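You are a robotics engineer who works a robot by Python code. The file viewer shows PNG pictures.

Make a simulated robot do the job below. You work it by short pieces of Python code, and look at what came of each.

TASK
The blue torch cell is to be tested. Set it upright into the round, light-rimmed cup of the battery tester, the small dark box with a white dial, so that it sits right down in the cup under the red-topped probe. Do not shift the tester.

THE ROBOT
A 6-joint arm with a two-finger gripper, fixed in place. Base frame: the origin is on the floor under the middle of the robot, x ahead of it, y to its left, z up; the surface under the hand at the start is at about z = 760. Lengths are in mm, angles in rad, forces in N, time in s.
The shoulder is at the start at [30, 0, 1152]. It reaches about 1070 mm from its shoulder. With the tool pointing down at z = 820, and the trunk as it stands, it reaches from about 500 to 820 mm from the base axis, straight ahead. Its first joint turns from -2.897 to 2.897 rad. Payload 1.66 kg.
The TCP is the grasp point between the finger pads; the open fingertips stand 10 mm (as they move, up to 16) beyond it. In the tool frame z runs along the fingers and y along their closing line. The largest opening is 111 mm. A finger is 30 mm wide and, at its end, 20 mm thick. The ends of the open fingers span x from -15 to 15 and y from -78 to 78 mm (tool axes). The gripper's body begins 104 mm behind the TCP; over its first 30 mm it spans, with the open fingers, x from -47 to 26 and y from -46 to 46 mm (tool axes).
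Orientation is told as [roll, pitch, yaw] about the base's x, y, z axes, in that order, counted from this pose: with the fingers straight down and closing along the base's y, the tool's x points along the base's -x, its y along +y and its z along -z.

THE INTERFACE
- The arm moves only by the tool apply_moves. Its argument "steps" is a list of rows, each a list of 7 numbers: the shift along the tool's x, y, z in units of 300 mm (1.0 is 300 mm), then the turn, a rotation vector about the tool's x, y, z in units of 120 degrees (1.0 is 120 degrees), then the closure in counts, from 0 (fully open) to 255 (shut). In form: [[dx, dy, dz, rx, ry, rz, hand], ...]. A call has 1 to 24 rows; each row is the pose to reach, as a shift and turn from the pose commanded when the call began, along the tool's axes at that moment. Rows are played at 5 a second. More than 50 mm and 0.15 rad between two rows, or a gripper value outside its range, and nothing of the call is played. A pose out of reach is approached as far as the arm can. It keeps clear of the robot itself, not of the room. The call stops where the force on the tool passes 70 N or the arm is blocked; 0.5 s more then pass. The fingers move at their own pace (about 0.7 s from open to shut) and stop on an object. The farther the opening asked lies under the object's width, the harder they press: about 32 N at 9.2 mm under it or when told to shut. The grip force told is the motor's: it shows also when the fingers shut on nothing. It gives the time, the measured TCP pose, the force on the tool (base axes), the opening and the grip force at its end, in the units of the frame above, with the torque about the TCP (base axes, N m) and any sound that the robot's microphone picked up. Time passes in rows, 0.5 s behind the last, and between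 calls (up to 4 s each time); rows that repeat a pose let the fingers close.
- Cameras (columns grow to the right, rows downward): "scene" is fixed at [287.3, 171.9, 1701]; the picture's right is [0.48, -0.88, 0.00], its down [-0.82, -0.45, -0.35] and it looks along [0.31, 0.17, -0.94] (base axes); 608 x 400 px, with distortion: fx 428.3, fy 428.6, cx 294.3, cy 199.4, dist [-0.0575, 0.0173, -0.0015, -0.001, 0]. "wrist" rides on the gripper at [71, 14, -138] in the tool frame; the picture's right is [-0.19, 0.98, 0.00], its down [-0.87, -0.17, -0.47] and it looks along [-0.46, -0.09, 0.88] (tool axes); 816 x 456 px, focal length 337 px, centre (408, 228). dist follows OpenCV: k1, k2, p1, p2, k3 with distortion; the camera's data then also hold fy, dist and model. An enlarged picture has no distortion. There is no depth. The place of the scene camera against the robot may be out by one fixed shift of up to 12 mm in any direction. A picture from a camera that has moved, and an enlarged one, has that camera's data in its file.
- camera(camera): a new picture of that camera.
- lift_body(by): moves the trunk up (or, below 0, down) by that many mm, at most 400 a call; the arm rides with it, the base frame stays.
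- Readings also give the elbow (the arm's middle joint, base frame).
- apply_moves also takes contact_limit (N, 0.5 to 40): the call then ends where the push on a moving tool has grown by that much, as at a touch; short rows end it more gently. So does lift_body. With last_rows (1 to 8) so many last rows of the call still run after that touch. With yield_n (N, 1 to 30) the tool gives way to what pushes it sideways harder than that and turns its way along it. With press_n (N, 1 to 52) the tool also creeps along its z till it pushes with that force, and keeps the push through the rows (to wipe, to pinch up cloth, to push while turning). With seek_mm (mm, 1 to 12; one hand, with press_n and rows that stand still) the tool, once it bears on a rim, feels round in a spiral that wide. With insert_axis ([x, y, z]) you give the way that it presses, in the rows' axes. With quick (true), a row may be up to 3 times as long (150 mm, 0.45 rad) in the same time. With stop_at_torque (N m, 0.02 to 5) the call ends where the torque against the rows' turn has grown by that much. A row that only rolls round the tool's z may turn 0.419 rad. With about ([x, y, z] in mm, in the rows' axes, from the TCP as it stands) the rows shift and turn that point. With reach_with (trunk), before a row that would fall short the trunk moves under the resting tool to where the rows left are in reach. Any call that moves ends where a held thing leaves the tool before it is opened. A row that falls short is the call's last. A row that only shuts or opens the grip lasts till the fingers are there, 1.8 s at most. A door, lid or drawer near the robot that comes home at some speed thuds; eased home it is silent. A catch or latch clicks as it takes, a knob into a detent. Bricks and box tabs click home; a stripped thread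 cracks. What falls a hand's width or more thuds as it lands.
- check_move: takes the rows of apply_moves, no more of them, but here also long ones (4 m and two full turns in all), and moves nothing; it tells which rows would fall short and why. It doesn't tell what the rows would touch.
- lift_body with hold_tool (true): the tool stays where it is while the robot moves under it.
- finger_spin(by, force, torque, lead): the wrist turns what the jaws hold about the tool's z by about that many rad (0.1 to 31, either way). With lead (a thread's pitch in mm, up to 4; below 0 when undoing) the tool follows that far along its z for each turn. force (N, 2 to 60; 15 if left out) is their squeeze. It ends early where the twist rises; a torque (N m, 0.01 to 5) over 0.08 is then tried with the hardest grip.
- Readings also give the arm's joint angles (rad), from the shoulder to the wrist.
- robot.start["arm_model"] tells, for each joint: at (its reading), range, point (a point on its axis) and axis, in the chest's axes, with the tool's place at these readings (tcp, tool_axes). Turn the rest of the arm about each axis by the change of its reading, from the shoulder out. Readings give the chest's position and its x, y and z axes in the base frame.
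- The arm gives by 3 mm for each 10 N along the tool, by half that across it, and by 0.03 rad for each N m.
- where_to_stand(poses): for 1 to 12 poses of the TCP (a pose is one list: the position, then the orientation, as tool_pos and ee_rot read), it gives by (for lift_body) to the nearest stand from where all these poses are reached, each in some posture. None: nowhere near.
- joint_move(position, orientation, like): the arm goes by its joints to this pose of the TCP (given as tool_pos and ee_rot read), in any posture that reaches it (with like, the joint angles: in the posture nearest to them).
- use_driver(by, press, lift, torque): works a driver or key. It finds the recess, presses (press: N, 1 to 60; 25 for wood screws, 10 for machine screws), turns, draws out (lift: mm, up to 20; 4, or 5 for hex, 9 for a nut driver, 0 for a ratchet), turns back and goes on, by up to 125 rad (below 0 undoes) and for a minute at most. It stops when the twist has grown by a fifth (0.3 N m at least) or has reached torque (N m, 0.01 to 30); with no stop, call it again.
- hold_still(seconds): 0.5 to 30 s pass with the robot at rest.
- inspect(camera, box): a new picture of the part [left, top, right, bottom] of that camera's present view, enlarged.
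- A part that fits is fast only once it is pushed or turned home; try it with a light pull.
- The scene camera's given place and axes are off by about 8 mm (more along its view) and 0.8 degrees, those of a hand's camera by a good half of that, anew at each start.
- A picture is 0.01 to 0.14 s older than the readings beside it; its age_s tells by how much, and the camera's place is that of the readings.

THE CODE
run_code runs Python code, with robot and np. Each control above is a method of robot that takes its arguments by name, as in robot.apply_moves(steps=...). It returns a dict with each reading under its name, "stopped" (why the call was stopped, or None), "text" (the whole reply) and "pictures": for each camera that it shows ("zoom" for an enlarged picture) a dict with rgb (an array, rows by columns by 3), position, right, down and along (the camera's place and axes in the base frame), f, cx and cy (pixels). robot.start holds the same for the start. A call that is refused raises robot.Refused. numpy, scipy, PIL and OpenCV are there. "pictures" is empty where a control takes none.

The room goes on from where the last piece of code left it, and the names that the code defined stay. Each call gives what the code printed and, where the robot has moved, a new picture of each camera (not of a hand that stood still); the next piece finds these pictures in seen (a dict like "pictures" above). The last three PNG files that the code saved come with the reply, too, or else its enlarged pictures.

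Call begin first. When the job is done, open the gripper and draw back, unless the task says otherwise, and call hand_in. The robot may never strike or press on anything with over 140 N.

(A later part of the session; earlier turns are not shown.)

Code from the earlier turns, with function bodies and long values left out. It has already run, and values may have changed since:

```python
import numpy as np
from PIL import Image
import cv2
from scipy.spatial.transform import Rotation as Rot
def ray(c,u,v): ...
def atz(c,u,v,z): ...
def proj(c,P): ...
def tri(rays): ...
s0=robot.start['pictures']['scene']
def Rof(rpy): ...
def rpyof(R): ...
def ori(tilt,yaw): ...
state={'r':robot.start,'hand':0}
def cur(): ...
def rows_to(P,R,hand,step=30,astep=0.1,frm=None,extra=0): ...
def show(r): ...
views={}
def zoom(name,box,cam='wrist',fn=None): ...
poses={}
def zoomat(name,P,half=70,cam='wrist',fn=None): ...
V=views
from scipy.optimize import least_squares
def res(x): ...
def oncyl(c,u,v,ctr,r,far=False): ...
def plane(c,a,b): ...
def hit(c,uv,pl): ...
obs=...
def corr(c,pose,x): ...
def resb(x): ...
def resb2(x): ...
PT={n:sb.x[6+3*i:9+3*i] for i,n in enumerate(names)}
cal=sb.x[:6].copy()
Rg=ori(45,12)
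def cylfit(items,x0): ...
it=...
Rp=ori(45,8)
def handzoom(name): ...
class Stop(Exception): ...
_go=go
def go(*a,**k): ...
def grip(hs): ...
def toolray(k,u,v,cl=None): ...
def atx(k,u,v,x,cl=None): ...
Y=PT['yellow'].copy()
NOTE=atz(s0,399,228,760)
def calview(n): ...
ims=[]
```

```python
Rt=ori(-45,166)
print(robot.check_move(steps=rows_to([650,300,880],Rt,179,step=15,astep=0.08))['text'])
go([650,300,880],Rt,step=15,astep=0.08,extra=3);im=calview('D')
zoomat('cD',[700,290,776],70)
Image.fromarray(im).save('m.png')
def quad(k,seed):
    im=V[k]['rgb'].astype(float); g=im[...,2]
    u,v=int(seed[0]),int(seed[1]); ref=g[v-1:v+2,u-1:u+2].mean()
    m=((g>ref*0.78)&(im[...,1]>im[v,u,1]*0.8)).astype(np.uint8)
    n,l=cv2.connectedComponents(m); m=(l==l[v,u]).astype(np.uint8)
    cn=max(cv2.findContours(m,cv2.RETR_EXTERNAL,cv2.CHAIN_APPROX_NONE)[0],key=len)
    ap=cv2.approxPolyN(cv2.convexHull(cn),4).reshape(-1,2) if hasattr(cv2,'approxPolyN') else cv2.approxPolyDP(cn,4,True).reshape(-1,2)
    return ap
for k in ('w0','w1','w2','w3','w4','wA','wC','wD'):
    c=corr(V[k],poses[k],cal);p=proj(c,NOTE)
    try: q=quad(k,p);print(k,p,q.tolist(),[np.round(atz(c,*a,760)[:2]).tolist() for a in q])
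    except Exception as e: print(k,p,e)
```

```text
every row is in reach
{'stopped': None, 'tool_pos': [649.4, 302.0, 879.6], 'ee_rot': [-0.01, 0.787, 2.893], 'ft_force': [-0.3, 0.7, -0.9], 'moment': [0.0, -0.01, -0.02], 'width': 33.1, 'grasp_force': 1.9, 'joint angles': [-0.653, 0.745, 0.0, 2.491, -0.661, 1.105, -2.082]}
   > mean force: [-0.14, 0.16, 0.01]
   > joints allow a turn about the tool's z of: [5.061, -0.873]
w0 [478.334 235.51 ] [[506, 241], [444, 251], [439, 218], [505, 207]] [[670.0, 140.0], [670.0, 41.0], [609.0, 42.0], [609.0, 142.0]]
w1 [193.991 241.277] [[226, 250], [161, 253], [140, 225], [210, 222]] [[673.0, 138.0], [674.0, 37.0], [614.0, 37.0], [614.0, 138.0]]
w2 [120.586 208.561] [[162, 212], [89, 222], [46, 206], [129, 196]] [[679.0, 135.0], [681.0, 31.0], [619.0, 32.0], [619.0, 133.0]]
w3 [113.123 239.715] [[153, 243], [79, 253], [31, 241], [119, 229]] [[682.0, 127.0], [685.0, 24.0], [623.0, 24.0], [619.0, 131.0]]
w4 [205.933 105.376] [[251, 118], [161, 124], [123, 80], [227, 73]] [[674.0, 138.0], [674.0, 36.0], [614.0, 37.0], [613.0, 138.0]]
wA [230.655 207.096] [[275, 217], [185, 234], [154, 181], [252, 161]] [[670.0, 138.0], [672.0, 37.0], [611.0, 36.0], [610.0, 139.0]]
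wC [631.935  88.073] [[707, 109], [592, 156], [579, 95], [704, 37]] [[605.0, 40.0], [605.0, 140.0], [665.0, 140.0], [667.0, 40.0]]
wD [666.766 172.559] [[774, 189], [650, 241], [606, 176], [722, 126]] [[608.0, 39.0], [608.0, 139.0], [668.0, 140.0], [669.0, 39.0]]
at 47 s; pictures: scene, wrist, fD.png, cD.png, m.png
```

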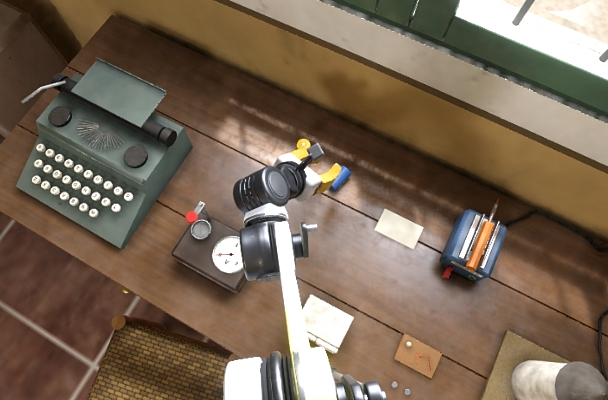

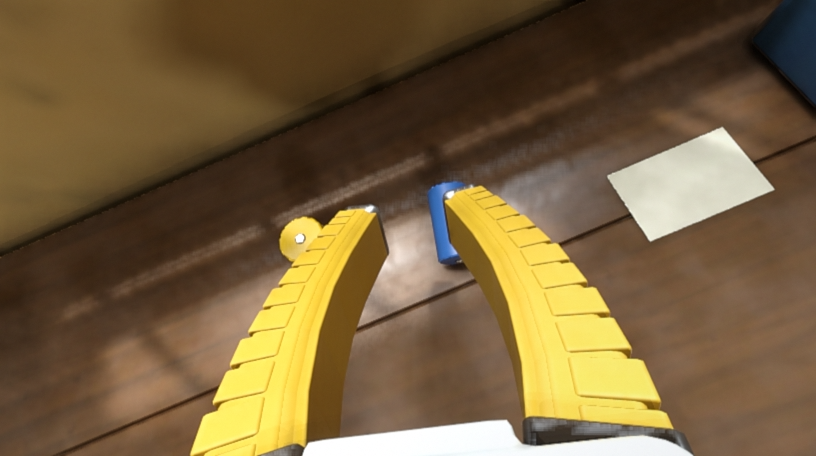

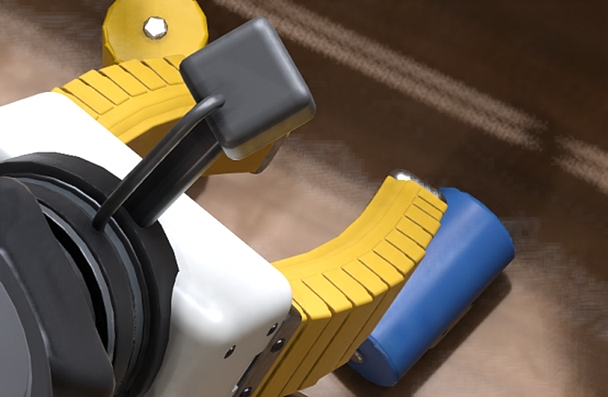

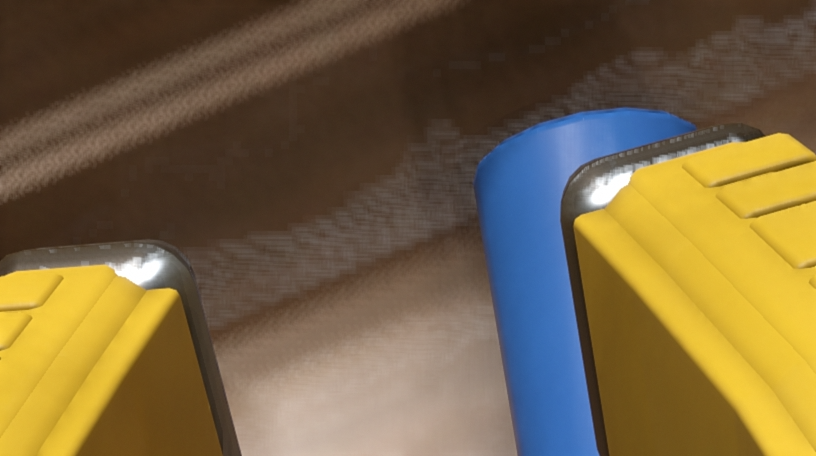

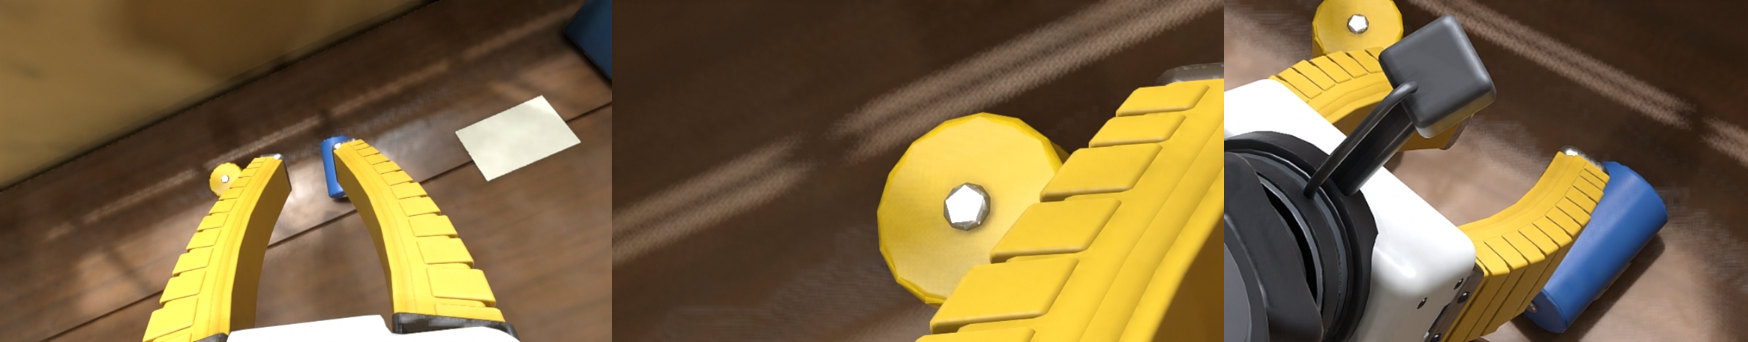

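```python
obs['yellow']+=[('yC',457.3,276),('yD',472,274.7),('h3',432,152)]
obs['dial']+=[('wB',718.7,208),('wC',438.5,410)]
obs['red']+=[('wB',781,376)]
obs['cup']+=[('wB',688,294.7)]
ref=np.array([[668,140],[670,40],[610,40],[610,140]])
for i in range(4): obs['n%d'%i]=[]
for k in ('w0','w1','w2','w3','w4','wA','wC','wD'):
    c=corr(V[k],poses[k],cal);q=quad(k,proj(c,NOTE))
    for a in q:
        i=np.argmin(np.linalg.norm(ref-atz(c,*a,760)[:2],axis=1));obs['n%d'%i].append((k,float(a[0]),float(a[1])))
names=list(obs)
X0=np.concatenate([np.zeros(6)]+[tri([ray(V[k],u,v) for k,u,v in obs[n]])[0] for n in names])
def resb3(x):
    out=list(x[:3]/5.0)+list(x[3:6]/0.008)
    for i,n in enumerate(names):
        P=x[6+3*i:9+3*i]
        for k,u,v in obs[n]:
            c=corr(V[k],poses[k],x); e=(proj(c,P)-[u,v])/c['f']
            D=np.linalg.norm(P-c['position'])
            out+=list(e/np.sqrt(0.0015**2+(0.4/D)**2+(0.8/c['f'])**2))
    return np.array(out)
sb=least_squares(resb3,X0,x_scale=np.r_[1,1,1,.003,.003,.003,np.ones(len(X0)-6)],loss='soft_l1')
print(sb.x[:3],np.degrees(sb.x[3:6]),np.sqrt(np.mean(sb.fun**2)))
cov=np.linalg.inv(sb.jac.T@sb.jac);sd=np.sqrt(np.diag(cov));print(sd[:3],np.degrees(sd[3:6]))
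PT={n:sb.x[6+3*i:9+3*i] for i,n in enumerate(names)}
for n in names:print(n,PT[n])
cal=sb.x[:6].copy()
for hw in (11,12.5,14):
    print(hw,'near',[atx('h3',*p,hw) for p in [(302,226),(491,192)]],'far',[atx('h3',*p,-hw) for p in [(334,342),(505,310)]])
x,e=cylfit(it,[802,291,17]);print(x,e)
for k,b,t in (('b5',(385,31),(430,338)),('b6',(390,55),(425,348)),('b7',(392,64),(428,371)),('b8',(405,41),(447,384))):
    c=corr(V[k],poses[k],cal);print(oncyl(c,*b,x[:2],x[2]),oncyl(c,*t,x[:2],x[2]))
```

```text
[ 6.656 -2.51  -3.528] [-0.092  0.004  0.027] 0.941480704583956
[0.564 0.546 0.759] [0.063 0.101 0.07 ]
blue [800.627 290.995 820.742]
yellow [696.742 376.943 822.898]
dial [392.363 390.944 815.533]
cup [407.034 476.386 823.543]
red [408.125 476.204 914.767]
post [440.867 476.869 912.123]
pin [404.173 475.623 897.955]
n0 [667.094 140.508 763.396]
n1 [667.831  40.312 763.442]
n2 [607.633  41.178 763.942]
n3 [607.46  140.585 763.396]
11 near [array([ 11.   , -17.039,   4.61 ]), array([11.   , 17.11 ,  4.842])] far [array([-11.   , -15.819,  -0.474]), array([-11.   ,  16.216,   0.831])]
12.5 near [array([ 12.5  , -16.393,   1.284]), array([12.5  , 16.987,  1.511])] far [array([-12.5  , -16.284,   1.94 ]), array([-12.5  ,  16.293,   3.268])]
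14 near [array([ 14.   , -15.747,  -2.042]), array([14.   , 16.865, -1.821])] far [array([-14.   , -16.749,   4.355]), array([-14.   ,  16.369,   5.705])]
[799.306 291.058  16.622] [-0.45  0.52  0.04 -0.31 -1.29  1.02 -0.72  0.42  0.14  0.05  0.8  -0.65
 -0.42  0.57  0.06 -0.01  0.95 -0.61  0.9  -1.01]
[782.686 290.812 761.155] [782.695 290.444 820.436]
[782.688 290.688 759.812] [782.779 289.282 819.047]
[782.685 291.231 761.957] [782.788 289.2   821.123]
[782.747 289.606 761.747] [782.935 288.181 820.631]
at 47 s; pictures: none, as the robot has not moved
```

```python
def bluemask(c,seed=None):
    im=cv2.GaussianBlur(c['rgb'],(3,3),0).astype(float)
    m=((im[...,2]>im[...,0]*1.15+2)).astype(np.uint8)
    m=cv2.morphologyEx(m,cv2.MORPH_OPEN,np.ones((3,3),np.uint8))
    n,l,st,ce=cv2.connectedComponentsWithStats(m)
    i=1+np.argmax(st[1:,4]) if seed is None else l[int(seed[1]),int(seed[0])]
    return (l==i).astype(np.uint8)
def cylpts(C,a,r=16.6,h=59.5,ch=0.7,n=48):
    a=a/np.linalg.norm(a);e1=np.cross(a,[0.3,0.9,0.1]);e1/=np.linalg.norm(e1);e2=np.cross(a,e1)
    t=np.linspace(0,2*np.pi,n,endpoint=False);ring=np.outer(np.cos(t),e1)+np.outer(np.sin(t),e2)
    return np.vstack([C+a*s*(h/2-ch)+ring*r for s in(-1,1)]+[C+a*s*h/2+ring*(r-ch) for s in(-1,1)])
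ANG=np.linspace(0,2*np.pi,72,endpoint=False);DIRS=np.stack([np.cos(ANG),np.sin(ANG)],1)
def support(k,seed=None):
    m=bluemask(V[k],seed);ys,xs=np.nonzero(m);return (np.stack([xs,ys],1)@DIRS.T).max(0)+0.5
def fitcell(ks,C0,a0,r=16.6,h=59.5,free=False,seeds={}):
    S={k:support(k,seeds.get(k)) for k in ks};cs={k:corr(V[k],poses[k],cal) for k in ks}
    a0=np.array(a0,float);e1=np.cross(a0,[0.3,0.9,0.1]);e1/=np.linalg.norm(e1);e2=np.cross(a0,e1)
    def un(x): a=a0+e1*x[3]+e2*x[4];return x[:3],a/np.linalg.norm(a),(x[5] if free else r),(x[6] if free else h)
    def f(x):
        p=cylpts(*un(x));return np.concatenate([((proj(cs[k],p)@DIRS.T).max(0)-S[k])/cs[k]['f']*np.linalg.norm(x[:3]-cs[k]['position']) for k in ks])
    s=least_squares(f,np.r_[C0,0,0,r,h] if free else np.r_[C0,0,0],loss='soft_l1',f_scale=0.3,x_scale=np.r_[1,1,1,.02,.02,1,1][:7 if free else 5])
    return un(s.x)+(np.sqrt(np.mean(s.fun**2)),)
print(fitcell(['b4','b5','b6','b7','b8'],[800,291,791],[0,0,1],free=True))
for k in ('b5','b6','b7','b8','b9','b10','h1'):
    P,R=poses[k];C,a,_,_,e=fitcell([k],[800,291,791] if k!='h1' else [800,291,816],[0,0,1])
    print(k,C,a,round(e,2),'tool',R.T@(C-P),R.T@a)
```

```text
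(array([797.567, 290.624, 790.993]), array([0.045, 0.002, 0.999]), np.float64(16.17559209456329), np.float64(58.75464243443773), np.float64(0.637412348572219))
b5 [797.996 291.46  791.188] [-0.01  -0.003  1.   ] 0.15 tool [ 25.109  -4.762 124.251] [-0.694  0.002 -0.72 ]
b6 [796.544 290.049 790.562] [-0.02  -0.002  1.   ] 0.15 tool [10.946 -3.784 68.342] [-0.698 -0.002 -0.716]
b7 [800.95  291.352 790.216] [0.07  0.011 0.997] 0.29 tool [ 2.371 -0.234 32.235] [-0.752 -0.001 -0.659]
b8 [801.679 290.402 789.381] [0.039 0.002 0.999] 0.27 tool [ 8.283 -1.641  6.312] [-0.734 -0.006 -0.679]
b9 [798.592 289.249 789.587] [0.044 0.011 0.999] 0.34 tool [10.426 -2.003  3.737] [-0.739 -0.001 -0.674]
b10 [798.948 289.328 789.277] [0.042 0.014 0.999] 0.39 tool [10.388 -1.998  4.213] [-0.738  0.003 -0.675]
h1 [796.932 289.869 815.299] [ 0.051 -0.004  0.999] 0.32 tool [12.092 -0.809  1.624] [-0.741 -0.017 -0.671]
at 47 s; pictures: none, as the robot has not moved
```

```python
grip([100,100])
go([660,292,850],Rt,step=12,extra=3)
zoomat('cE',[700,286,777],110)
seeds={k:proj(corr(V[k],poses[k],cal),[700,286,785]) for k in ('wA','wB','wC','h3')}
print(seeds)
print(fitcell(['wA','wB','wC','h3','cE'],[700,286,777],[-0.97,0.24,0],seeds=seeds))
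print(fitcell(['wA','wB','wC','h3','cE'],[700,286,777],[-0.97,0.24,0],seeds=seeds,free=True))
print(fitcell(['cE'],[700,286,777],[-0.97,0.24,0]))
```

```text
{'stopped': None, 'tool_pos': [649.4, 302.0, 879.5], 'ee_rot': [-0.01, 0.787, 2.893], 'ft_force': [0.1, -0.9, -0.2], 'moment': [0.0, 0.0, 0.0], 'width': 67.5, 'grasp_force': 1.0, 'joint angles': [-0.653, 0.745, 0.0, 2.491, -0.661, 1.107, -2.084]}
   > mean force: [0.09, 0.26, -0.11]
   > joints allow a turn about the tool's z of: [5.061, -0.873]
{'stopped': None, 'tool_pos': [660.1, 290.6, 848.3], 'ee_rot': [0.006, 0.788, 2.907], 'ft_force': [1.5, 0.2, -0.6], 'moment': [0.04, -0.01, 0.0], 'width': 67.5, 'grasp_force': 1.8, 'joint angles': [-0.628, 0.819, 0.0, 2.546, -0.656, 1.098, -2.112]}
   > mean force: [0.02, -0.11, -0.44]
   > joints allow a turn about the tool's z of: [5.061, -0.873]
{'wA': array([422.126, 231.43 ]), 'wB': array([338.545, 149.578]), 'wC': array([410.373, 137.895]), 'h3': array([244.752, 109.216])}
(array([ 604.731,  278.141, 1038.356]), array([ 0.091,  0.996, -0.004]), 16.6, 59.5, np.float64(125.2829498834842))
(array([621.101, 287.676, 994.619]), array([-0.405,  0.907, -0.117]), np.float64(0.3902671730449863), np.float64(196.6288801249628), np.float64(107.00003147305995))
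(array([682.337, 269.185, 761.801]), array([-0.973,  0.215, -0.086]), 16.6, 59.5, np.float64(1.437661411855774))
at 49 s; pictures: scene, wrist, cE.png
```

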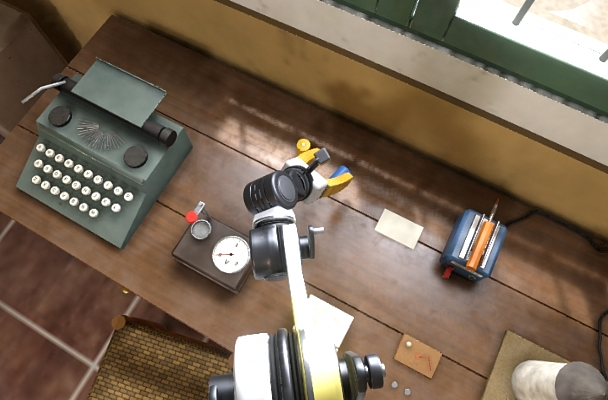

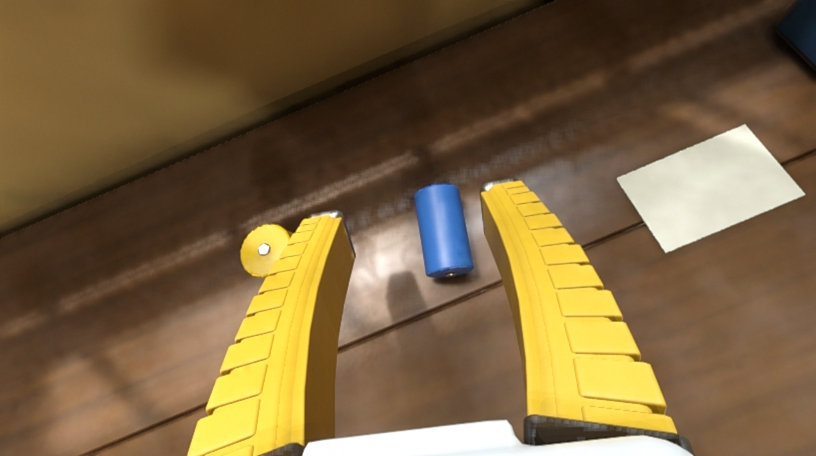

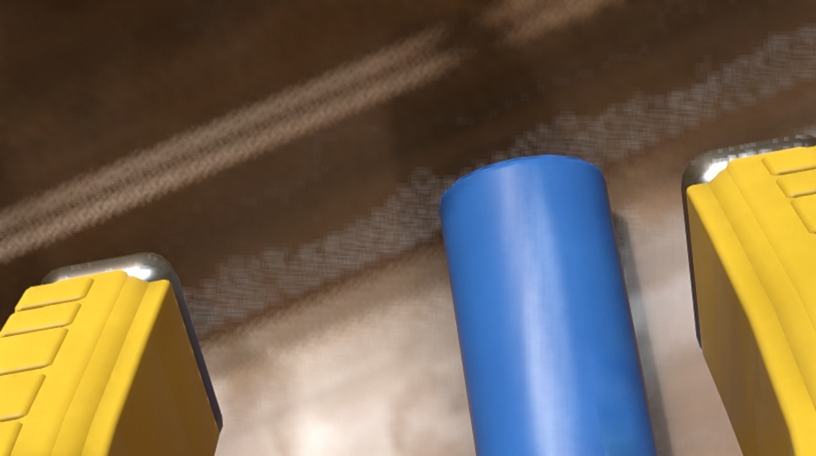

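```python
zoomat('cE',[676,274,777],120)
seeds={'wA':(403,215),'wB':(362,125),'wC':(435,152),'h3':(205,105)}
print(fitcell(['wA','wB','wC','h3','cE'],[676,274,777],[-0.97,0.24,0],seeds=seeds))
print(fitcell(['wA','wB','wC','h3','cE'],[676,274,777],[-0.97,0.24,0],seeds=seeds,free=True))
for k in ['wA','wB','wC','h3','cE']:print(k,fitcell([k],[676,274,777],[-0.97,0.24,0],seeds=seeds))
```

```text
(array([677.082, 271.206, 777.665]), array([-0.973,  0.229,  0.017]), 16.6, 59.5, np.float64(0.8642564068128776))
(array([676.901, 271.26 , 777.819]), array([-0.972,  0.233, -0.023]), np.float64(15.971593141543092), np.float64(59.43038607155383), np.float64(0.7518579846170749))
wA (array([676.687, 271.267, 782.062]), array([-0.97 ,  0.224,  0.097]), 16.6, 59.5, np.float64(0.404155940846327))
wB (array([677.953, 271.605, 773.723]), array([-0.973,  0.197,  0.118]), 16.6, 59.5, np.float64(0.3702594113729936))
wC (array([675.336, 272.462, 773.566]), array([-0.971,  0.227, -0.082]), 16.6, 59.5, np.float64(0.2911294491467827))
h3 (array([688.488, 268.885, 770.606]), array([-0.971,  0.236, -0.042]), 16.6, 59.5, np.float64(0.22969601364229938))
cE (array([677.658, 271.074, 772.96 ]), array([-0.97 ,  0.239,  0.041]), 16.6, 59.5, np.float64(0.181261324834725))
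at 49 s; pictures: cE.png
```

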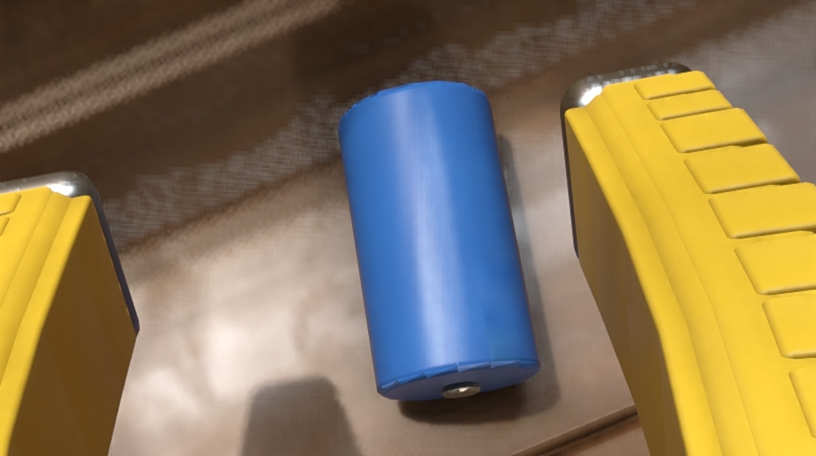

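```python
Rt=ori(-45,166.5)
Cl=np.array([677,271.3,777.8]);al=np.array([-0.972,0.233,0])
Pgr=Cl+al*6-6*Rt[:,2];print(Pgr)
go(Pgr+[0,0,45],Rt,140,step=10,extra=1)
go(Pgr+[0,0,12],Rt,140,step=6,extra=2,contact_limit=4)
zoomat('cF',Cl,150)
C,a,_,_,e=fitcell(['cF'],Cl,al,r=16.2,h=59);P,R=cur();print(C,a,e,R.T@(C-P),R.T@a)
```

```text
[667.043 273.688 782.043]
{'stopped': None, 'tool_pos': [667.0, 273.1, 829.2], 'ee_rot': [-0.003, 0.785, 2.898], 'ft_force': [-0.1, 0.6, -0.5], 'moment': [0.03, 0.02, 0.05], 'width': 50.5, 'grasp_force': 2.0, 'joint angles': [-0.593, 0.857, 0.0, 2.595, -0.634, 1.075, -2.142]}
   > joints allow a turn about the tool's z of: [5.061, -0.873]
{'stopped': None, 'tool_pos': [667.3, 274.8, 793.4], 'ee_rot': [-0.003, 0.785, 2.898], 'ft_force': [0.6, 0.4, -0.6], 'moment': [-0.01, -0.01, 0.0], 'width': 50.5, 'grasp_force': 1.1, 'joint angles': [-0.595, 0.939, 0.0, 2.66, -0.635, 1.075, -2.14]}
   > mean force: [-0.36, 0.4, -0.79]
   > joints allow a turn about the tool's z of: [5.061, -0.873]
[675.67  273.279 776.975] [-0.971  0.241 -0.003] 0.2354979231345948 [-5.604 -0.49  17.621] [-0.71  -0.002 -0.705]
at 53 s; pictures: scene, wrist, cF.png
```

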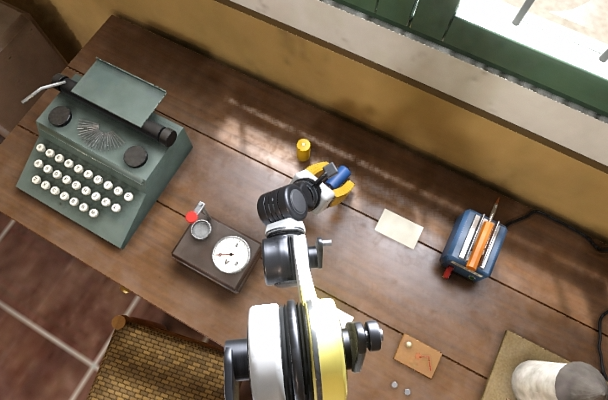

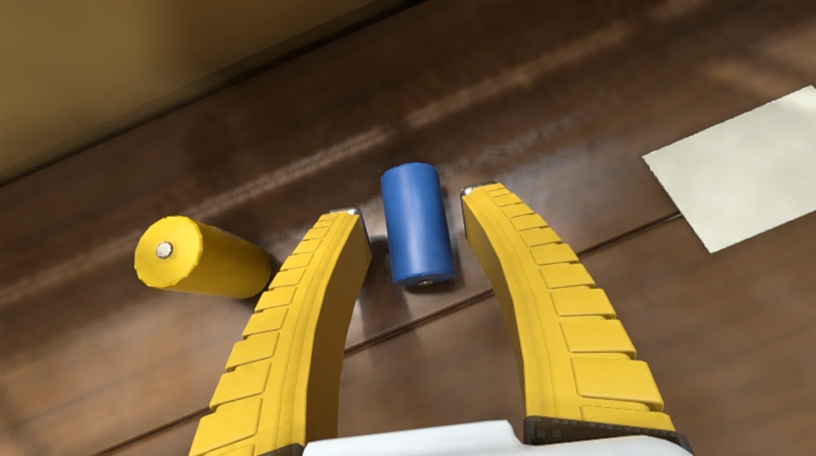

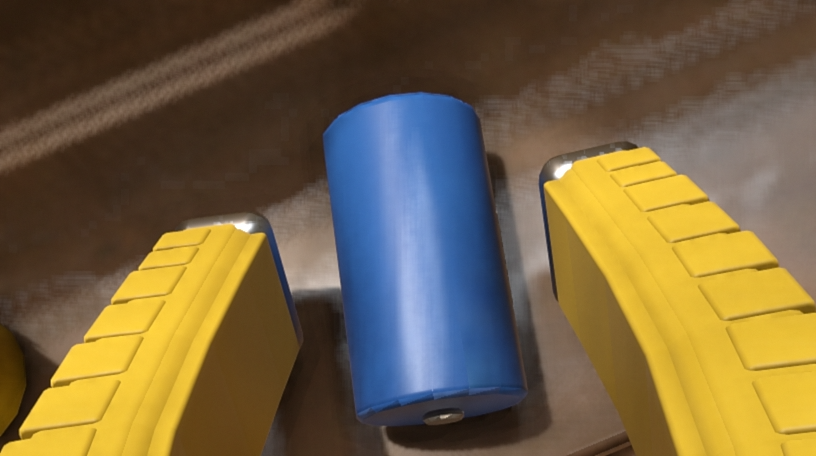

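```python
P,R=cur()
r=go([666.5,275.2,772],R,140,step=1.2,contact_limit=3,allow=True)
```

```text
{'stopped': "stopped in row 14: the force on the tool changed by as much as was asked; the commanded pose now lies on the row's line, as far along as the tool got", 'tool_pos': [666.8, 274.8, 780.4], 'ee_rot': [-0.001, 0.785, 2.899], 'ft_force': [0.6, -1.0, 0.7], 'moment': [0.0, -0.01, -0.01], 'width': 50.5, 'grasp_force': 1.2, 'joint angles': [-0.597, 0.974, 0.0, 2.681, -0.635, 1.077, -2.14]}
   > joints allow a turn about the tool's z of: [5.061, -0.873]
   > stopped in row 14: the force on the tool changed by as much as was asked; the commanded pose now lies on the row's line, as far along as the tool got
at 56 s; pictures: scene, wrist
```

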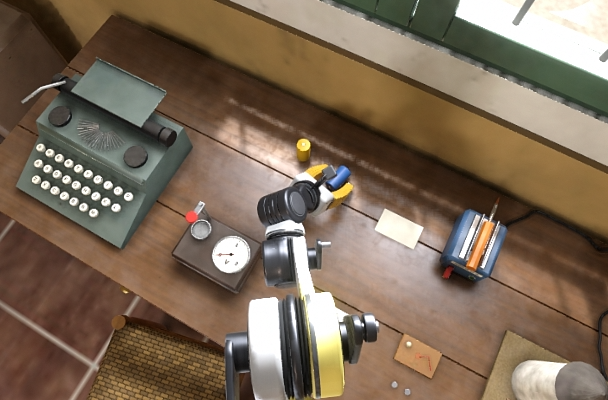

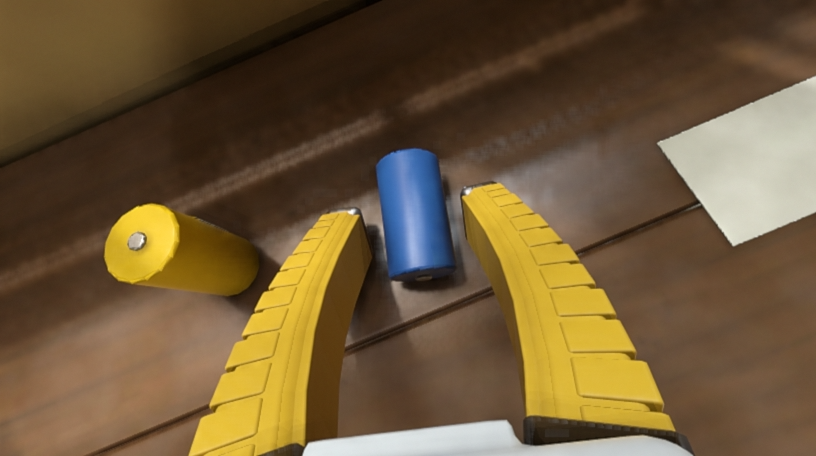

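```python
P,R=cur()
go(P+[0.5,0,1.5],R,140,extra=2)
def inhand(name):
    handzoom(name)
    P,R=cur();C,a,_,_,e=fitcell([name],P+R@np.array([4,0,10.]),R@np.array([state.get('sg',-1)*0.707,0,-0.707]),r=16.2,h=59)
    Ct,at=R.T@(C-P),R.T@a
    print(name,'world',C,a,'err',round(e,2),'tool',Ct,at,'axis crosses x=0 at z',round(Ct[2]-Ct[0]*at[2]/at[0],1));return Ct,at
inhand('g0')
grip([160,170,180,188,195,200,200,200])
inhand('g1')
```

```text
{'stopped': None, 'tool_pos': [666.9, 274.7, 779.8], 'ee_rot': [-0.003, 0.782, 2.899], 'ft_force': [0.1, 0.5, -0.6], 'moment': [0.02, -0.01, 0.0], 'width': 50.5, 'grasp_force': 1.7, 'joint angles': [-0.597, 0.97, 0.0, 2.679, -0.635, 1.077, -2.14]}
   > mean force: [0.03, -0.21, 0.36]
   > joints allow a turn about the tool's z of: [5.061, -0.873]
g0 world [677.565 272.675 773.792] [-0.965  0.254 -0.068] err 0.24 tool [ 3.456 -0.561 11.903] [-0.756 -0.016 -0.655] axis crosses x=0 at z 8.9
{'stopped': None, 'tool_pos': [666.6, 274.5, 780.3], 'ee_rot': [-0.002, 0.783, 2.908], 'ft_force': [-0.4, 0.4, 0.5], 'moment': [0.01, 0.02, 0.01], 'width': 27.6, 'grasp_force': 9.5, 'joint angles': [-0.595, 0.969, 0.0, 2.683, -0.63, 1.07, -2.149]}
   > mean force: [-0.04, 0.14, 0.15]
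   > joints allow a turn about the tool's z of: [5.061, -0.873]
g1 world [678.298 273.021 773.112] [-0.964  0.254 -0.073] err 0.2 tool [ 3.238 -1.242 13.367] [-0.758 -0.025 -0.652] axis crosses x=0 at z 10.6
at 59 s; pictures: scene, wrist, g0.png, g1.png
```

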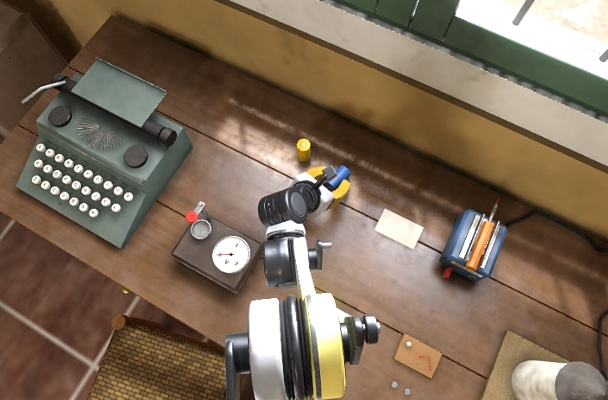

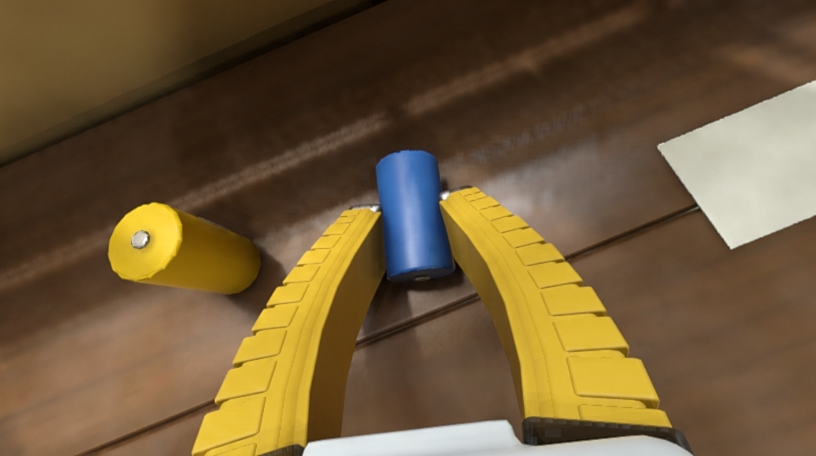

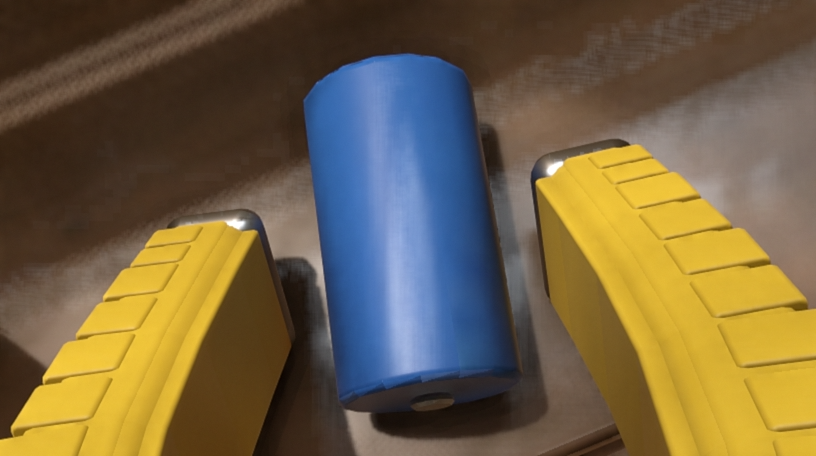

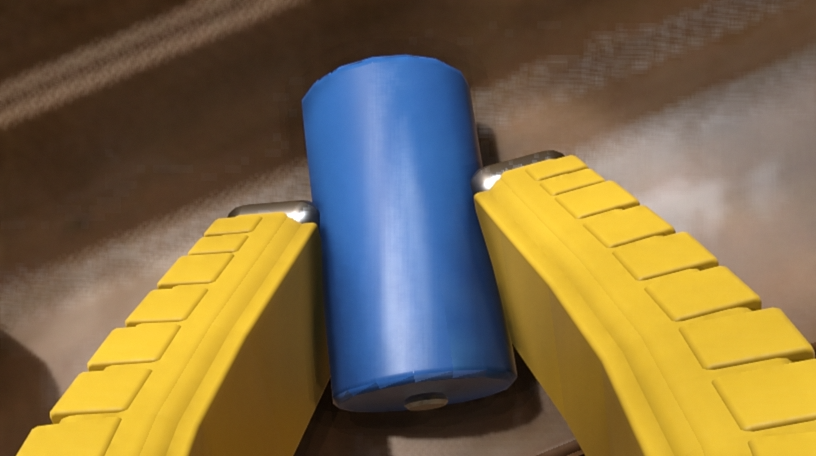

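```python
grip([210,225,240,240,240])
inhand('g2')
r=robot.hold_still(seconds=4);state['r']=r;show(r)
inhand('g3')
```

```text
{'stopped': None, 'tool_pos': [667.3, 274.2, 782.3], 'ee_rot': [-0.004, 0.783, 2.908], 'ft_force': [-0.1, -0.2, 3.6], 'moment': [-0.01, 0.01, 0.02], 'width': 23.3, 'grasp_force': 31.8, 'joint angles': [-0.595, 0.967, 0.0, 2.683, -0.632, 1.07, -2.149]}
   > mean force: [-0.13, 0.27, 2.32]
   > joints allow a turn about the tool's z of: [5.061, -0.873]
g2 world [679.915 271.983 771.73 ] [-0.964  0.252 -0.088] err 0.19 tool [ 1.606 -0.698 16.514] [-0.768 -0.024 -0.64 ] axis crosses x=0 at z 15.2
{'stopped': None, 'tool_pos': [667.2, 274.2, 782.4], 'ee_rot': [-0.003, 0.786, 2.907], 'ft_force': [0.8, -0.3, 2.8], 'moment': [-0.01, -0.01, -0.01], 'width': 23.3, 'grasp_force': 32.0, 'joint angles': [-0.595, 0.967, 0.0, 2.683, -0.632, 1.07, -2.149]}
   > mean force: [0.45, 0.06, 3.68]
g3 world [679.845 271.955 771.682] [-0.964  0.25  -0.092] err 0.19 tool [ 1.477 -0.706 16.647] [-0.769 -0.022 -0.639] axis crosses x=0 at z 15.4
at 65 s; pictures: scene, wrist, g2.png, g3.png
```

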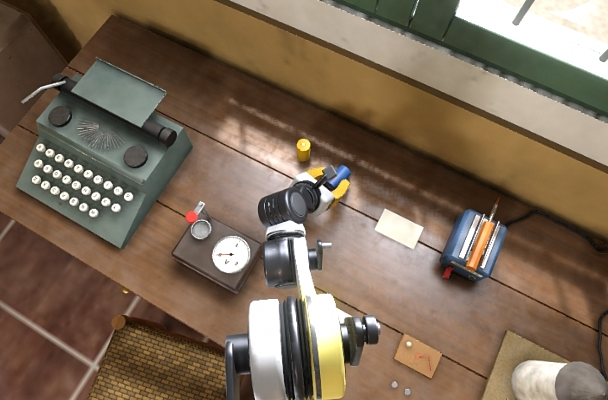

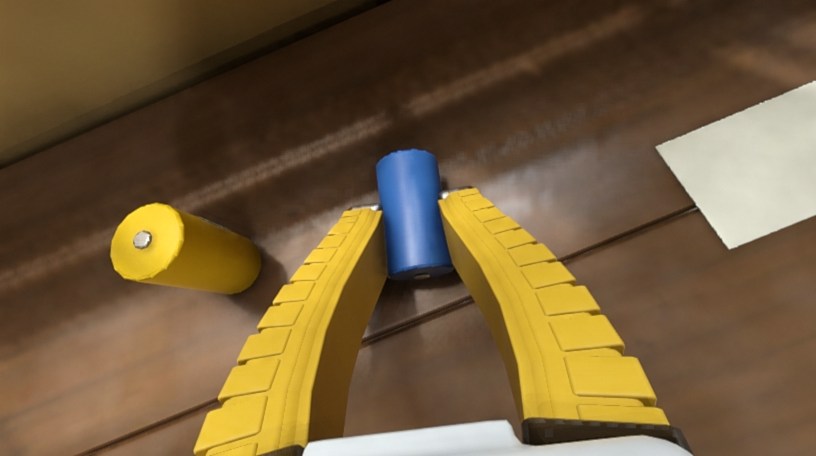

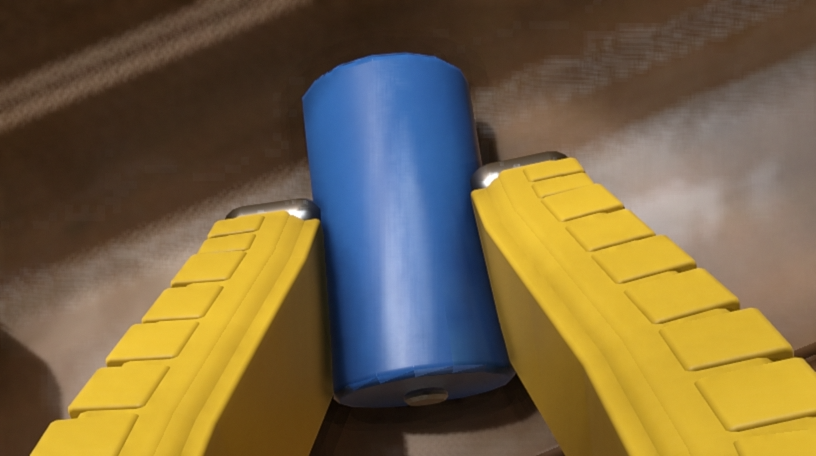

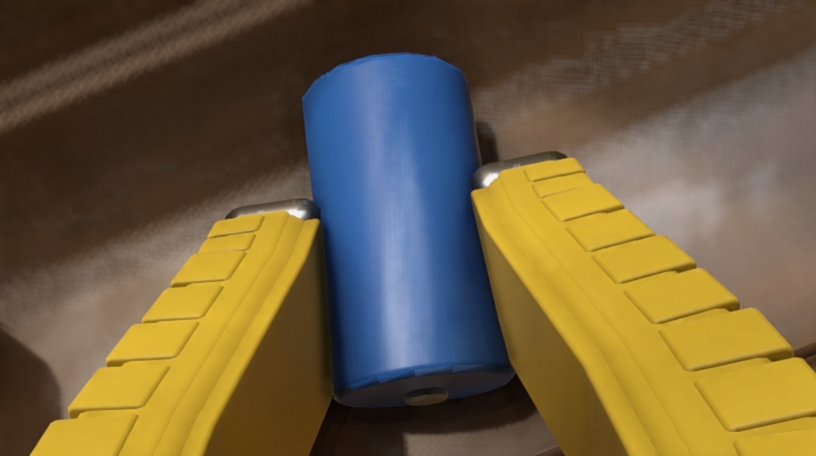

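```python
P,R=cur();Pl=P.copy()
go(P+[0,0,6],R,240,step=2,extra=3)
inhand('g4')
r=robot.hold_still(seconds=4);state['r']=r;show(r)
go(P+[-20,0,8],R,240,step=7,extra=2)
go(P+[0,0,6],R,240,step=7,extra=2)
inhand('g5')
def diffim(a,b,fn='d.png'):
    A=V[a]['rgb'];B_=V[b]['rgb'];o=A.copy();o[...,0]=cv2.cvtColor(A,cv2.COLOR_RGB2GRAY);o[...,1]=o[...,2]=cv2.cvtColor(B_,cv2.COLOR_RGB2GRAY);Image.fromarray(o).save(fn)
print(np.round(support('g5')-support('g4'),1)[::6])
```

```text
{'stopped': None, 'tool_pos': [667.7, 274.4, 785.3], 'ee_rot': [-0.005, 0.783, 2.908], 'ft_force': [-0.1, -0.4, -1.3], 'moment': [-0.03, 0.02, 0.01], 'width': 22.5, 'grasp_force': 30.8, 'joint angles': [-0.593, 0.956, 0.0, 2.674, -0.63, 1.07, -2.149]}
   > mean force: [-0.13, 0.05, -1.15]
   > joints allow a turn about the tool's z of: [5.061, -0.873]
g4 world [678.787 271.886 775.588] [-0.963  0.25  -0.099] err 0.19 tool [ 1.207 -0.046 14.903] [-0.775 -0.024 -0.631] axis crosses x=0 at z 13.9
{'stopped': None, 'tool_pos': [667.7, 274.4, 785.2], 'ee_rot': [-0.005, 0.783, 2.908], 'ft_force': [0.2, -0.6, -0.7], 'moment': [0.03, 0.01, -0.03], 'width': 22.5, 'grasp_force': 30.7, 'joint angles': [-0.593, 0.956, 0.0, 2.674, -0.63, 1.07, -2.149]}
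   > mean force: [-0.12, -0.03, -1.2]
{'stopped': None, 'tool_pos': [646.0, 273.4, 791.6], 'ee_rot': [0.003, 0.789, 2.906], 'ft_force': [0.3, -0.1, -1.0], 'moment': [-0.01, 0.05, 0.01], 'width': 22.5, 'grasp_force': 31.0, 'joint angles': [-0.618, 0.925, 0.0, 2.702, -0.653, 1.089, -2.119]}
   > mean force: [-0.2, 0.14, -1.19]
   > joints allow a turn about the tool's z of: [5.061, -0.873]
{'stopped': None, 'tool_pos': [667.7, 275.3, 787.7], 'ee_rot': [0.002, 0.788, 2.913], 'ft_force': [-0.3, -0.1, -1.3], 'moment': [0.01, -0.02, 0.03], 'width': 22.5, 'grasp_force': 31.1, 'joint angles': [-0.597, 0.953, 0.0, 2.667, -0.637, 1.072, -2.149]}
   > mean force: [0.05, 0.07, -1.39]
   > joints allow a turn about the tool's z of: [5.061, -0.873]
g5 world [681.547 272.41  778.179] [-0.963  0.25  -0.102] err 0.18 tool [ 3.224 -0.357 16.74 ] [-0.773 -0.024 -0.633] axis crosses x=0 at z 14.1
[ 0.   0.5  0.5  0.   0.   0.   0.   0.   0.1  0.  -0.1  0. ]
at 73 s; pictures: scene, wrist, g4.png, g5.png
```

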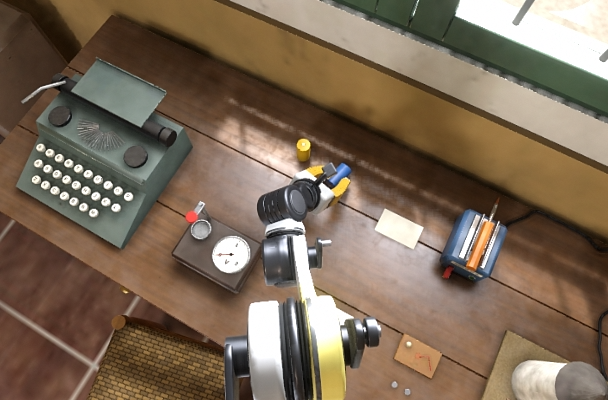

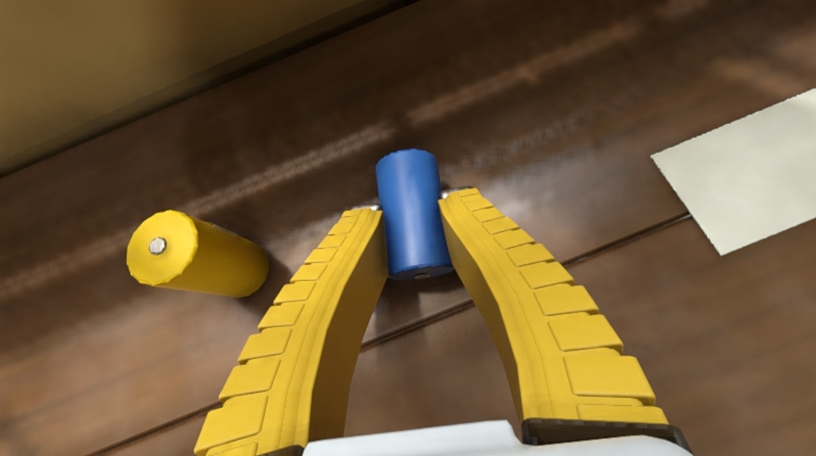

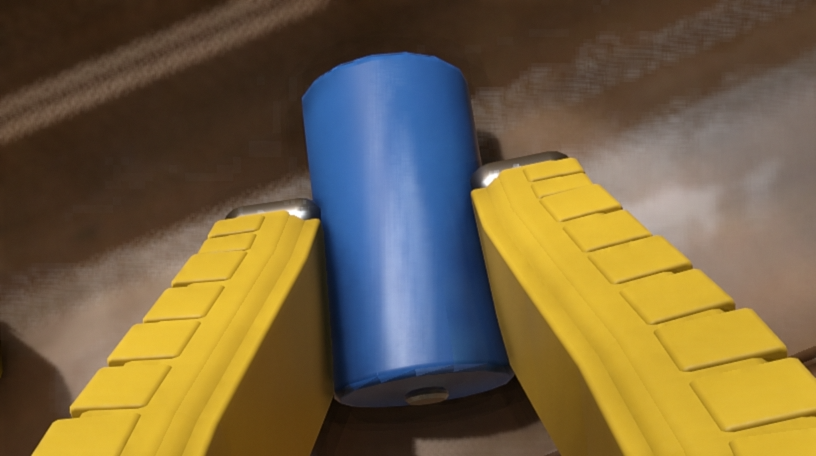

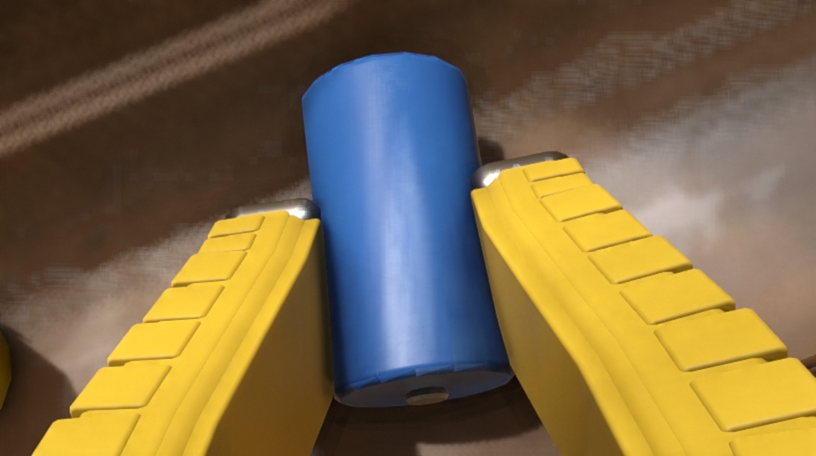

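```python
for k in ('g0','g1','g2','g4','g5','cF','h1'):
    P,R=poses[k];print(k,R.T@(V[k]['position']-P),R.T@V[k]['along'])
S0=support('g5')
def slip(name='gx',lim=6):
    handzoom(name);d=support(name)-S0;print(name,'slip px',np.round(d[::9],1),'w',state['r']['width'],'F',state['r']['grasp_force'])
    if abs(d[[0,18,36,54]]).max()>lim: raise Stop('slip')
Rr=ori(-45,166.5)
go([650,265,815],Rr,240,step=4,extra=1,quiet=True);slip()
for ang in (30,60,90):
    go([640,255,815+ang/90*12],Rr@Rot.from_rotvec([0,0,np.radians(ang)]).as_matrix(),240,step=4,astep=0.07,extra=1,quiet=True);slip()
show(state['r'])
```

```text
g0 [  72.16    13.341 -139.784] [-0.463 -0.09   0.882]
g1 [  72.069   13.467 -139.646] [-0.462 -0.091  0.882]
g2 [  70.856   14.055 -139.331] [-0.462 -0.09   0.882]
g4 [  70.683   14.786 -141.356] [-0.463 -0.09   0.882]
g5 [  73.013   13.84  -139.264] [-0.465 -0.087  0.881]
cF [  71.847   13.702 -140.017] [-0.465 -0.091  0.881]
h1 [  71.635   13.756 -140.819] [-0.462 -0.091  0.882]
gx slip px [1.  4.2 0.  0.7 0.  0.  0.  0. ] w 22.5 F 30.6
gx slip px [-23.  -19.1   0.   -2.8   0.    0.   -1.   -2.1] w 22.5 F 30.8
Traceback (most recent call last):
  File "code32", line 11, in <module>
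    go([640,255,815+ang/90*12],Rr@Rot.from_rotvec([0,0,np.radians(ang)]).as_matrix(),240,step=4,astep=0.07,extra=1,quiet=True);slip()
                                                                                                                               ~~~~^^
  File "code32", line 7, in slip
    if abs(d[[0,18,36,54]]).max()>lim: raise Stop('slip')
                                       ^^^^^^^^^^^^^^^^^^
Stop: slip
at 77 s; pictures: scene, wrist, gx.png
```

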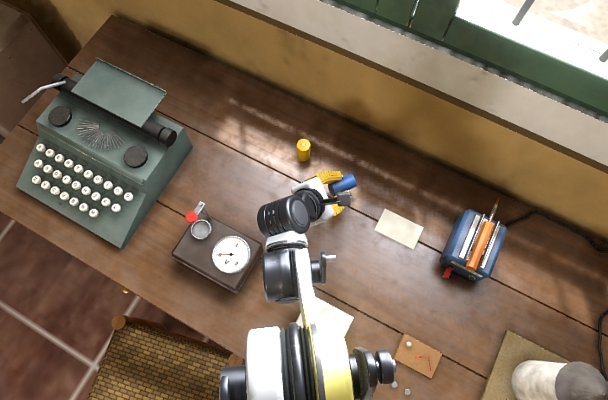

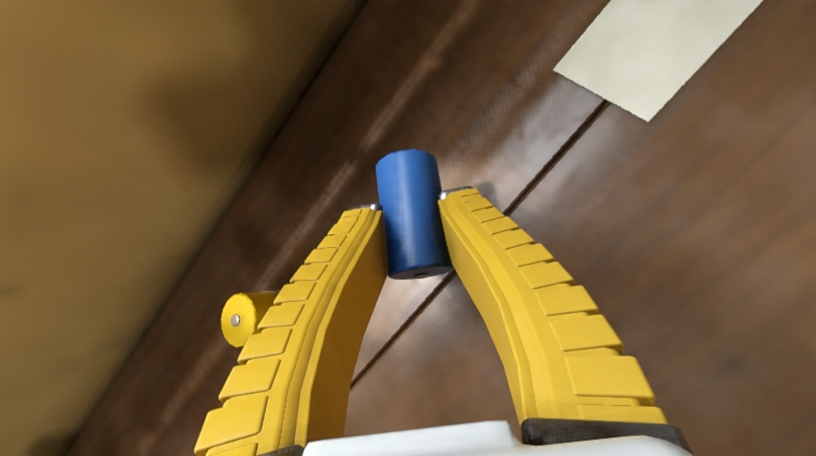

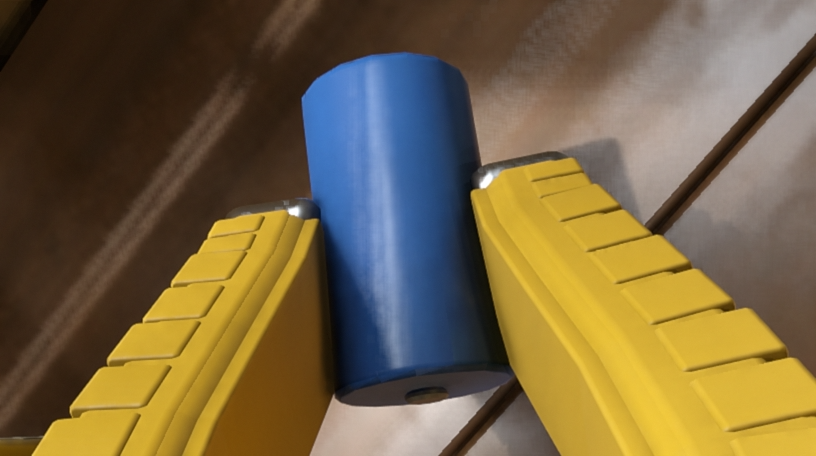

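```python
def slip(name='gx',lim=6):
    handzoom(name);d=support(name)-S0;print(name,'slip px',np.round(d[::9],1),'w',state['r']['width'],'F',state['r']['grasp_force'])
    if abs(d[[36,45,54]]).max()>lim: raise Stop('slip')
for ang,z in ((60,826),(90,830),(120,835),(150,838),(180,838)):
    go([640,255,z],Rr@Rot.from_rotvec([0,0,np.radians(ang)]).as_matrix(),240,step=4,astep=0.07,extra=1,quiet=True);slip()
show(state['r'])
zoomat('sc4',cur()[0],40,cam='scene');
```

```text
gx slip px [-31.  -31.1  -2.  -11.3   0.    0.   -2.   -2.1] w 22.5 F 30.3
gx slip px [-4.   7.8 17.   5.7 -1.  -0.7 -2.  -2.1] w 22.5 F 30.9
gx slip px [ 4.  11.3 17.   7.1 -1.  -1.4 -2.  -2.8] w 22.5 F 31.0
gx slip px [ 6.  12.  16.   6.4 -1.  -2.1 -3.  -2.8] w 22.5 F 30.4
gx slip px [ 8.  12.  16.   6.4 -2.  -2.1 -3.  -2.1] w 22.5 F 31.2
{'stopped': None, 'tool_pos': [639.9, 254.9, 837.7], 'ee_rot': [-0.007, -0.787, -0.224], 'ft_force': [-0.2, 0.4, -1.0], 'moment': [0.02, 0.05, 0.01], 'width': 22.5, 'grasp_force': 31.2, 'joint angles': [-0.595, 0.791, 0.0, 2.653, -0.637, 1.072, 0.991]}
   > joints allow a turn about the tool's z of: [1.92, -4.014]
at 88 s; pictures: scene, wrist, gx.png, sc4.png
```

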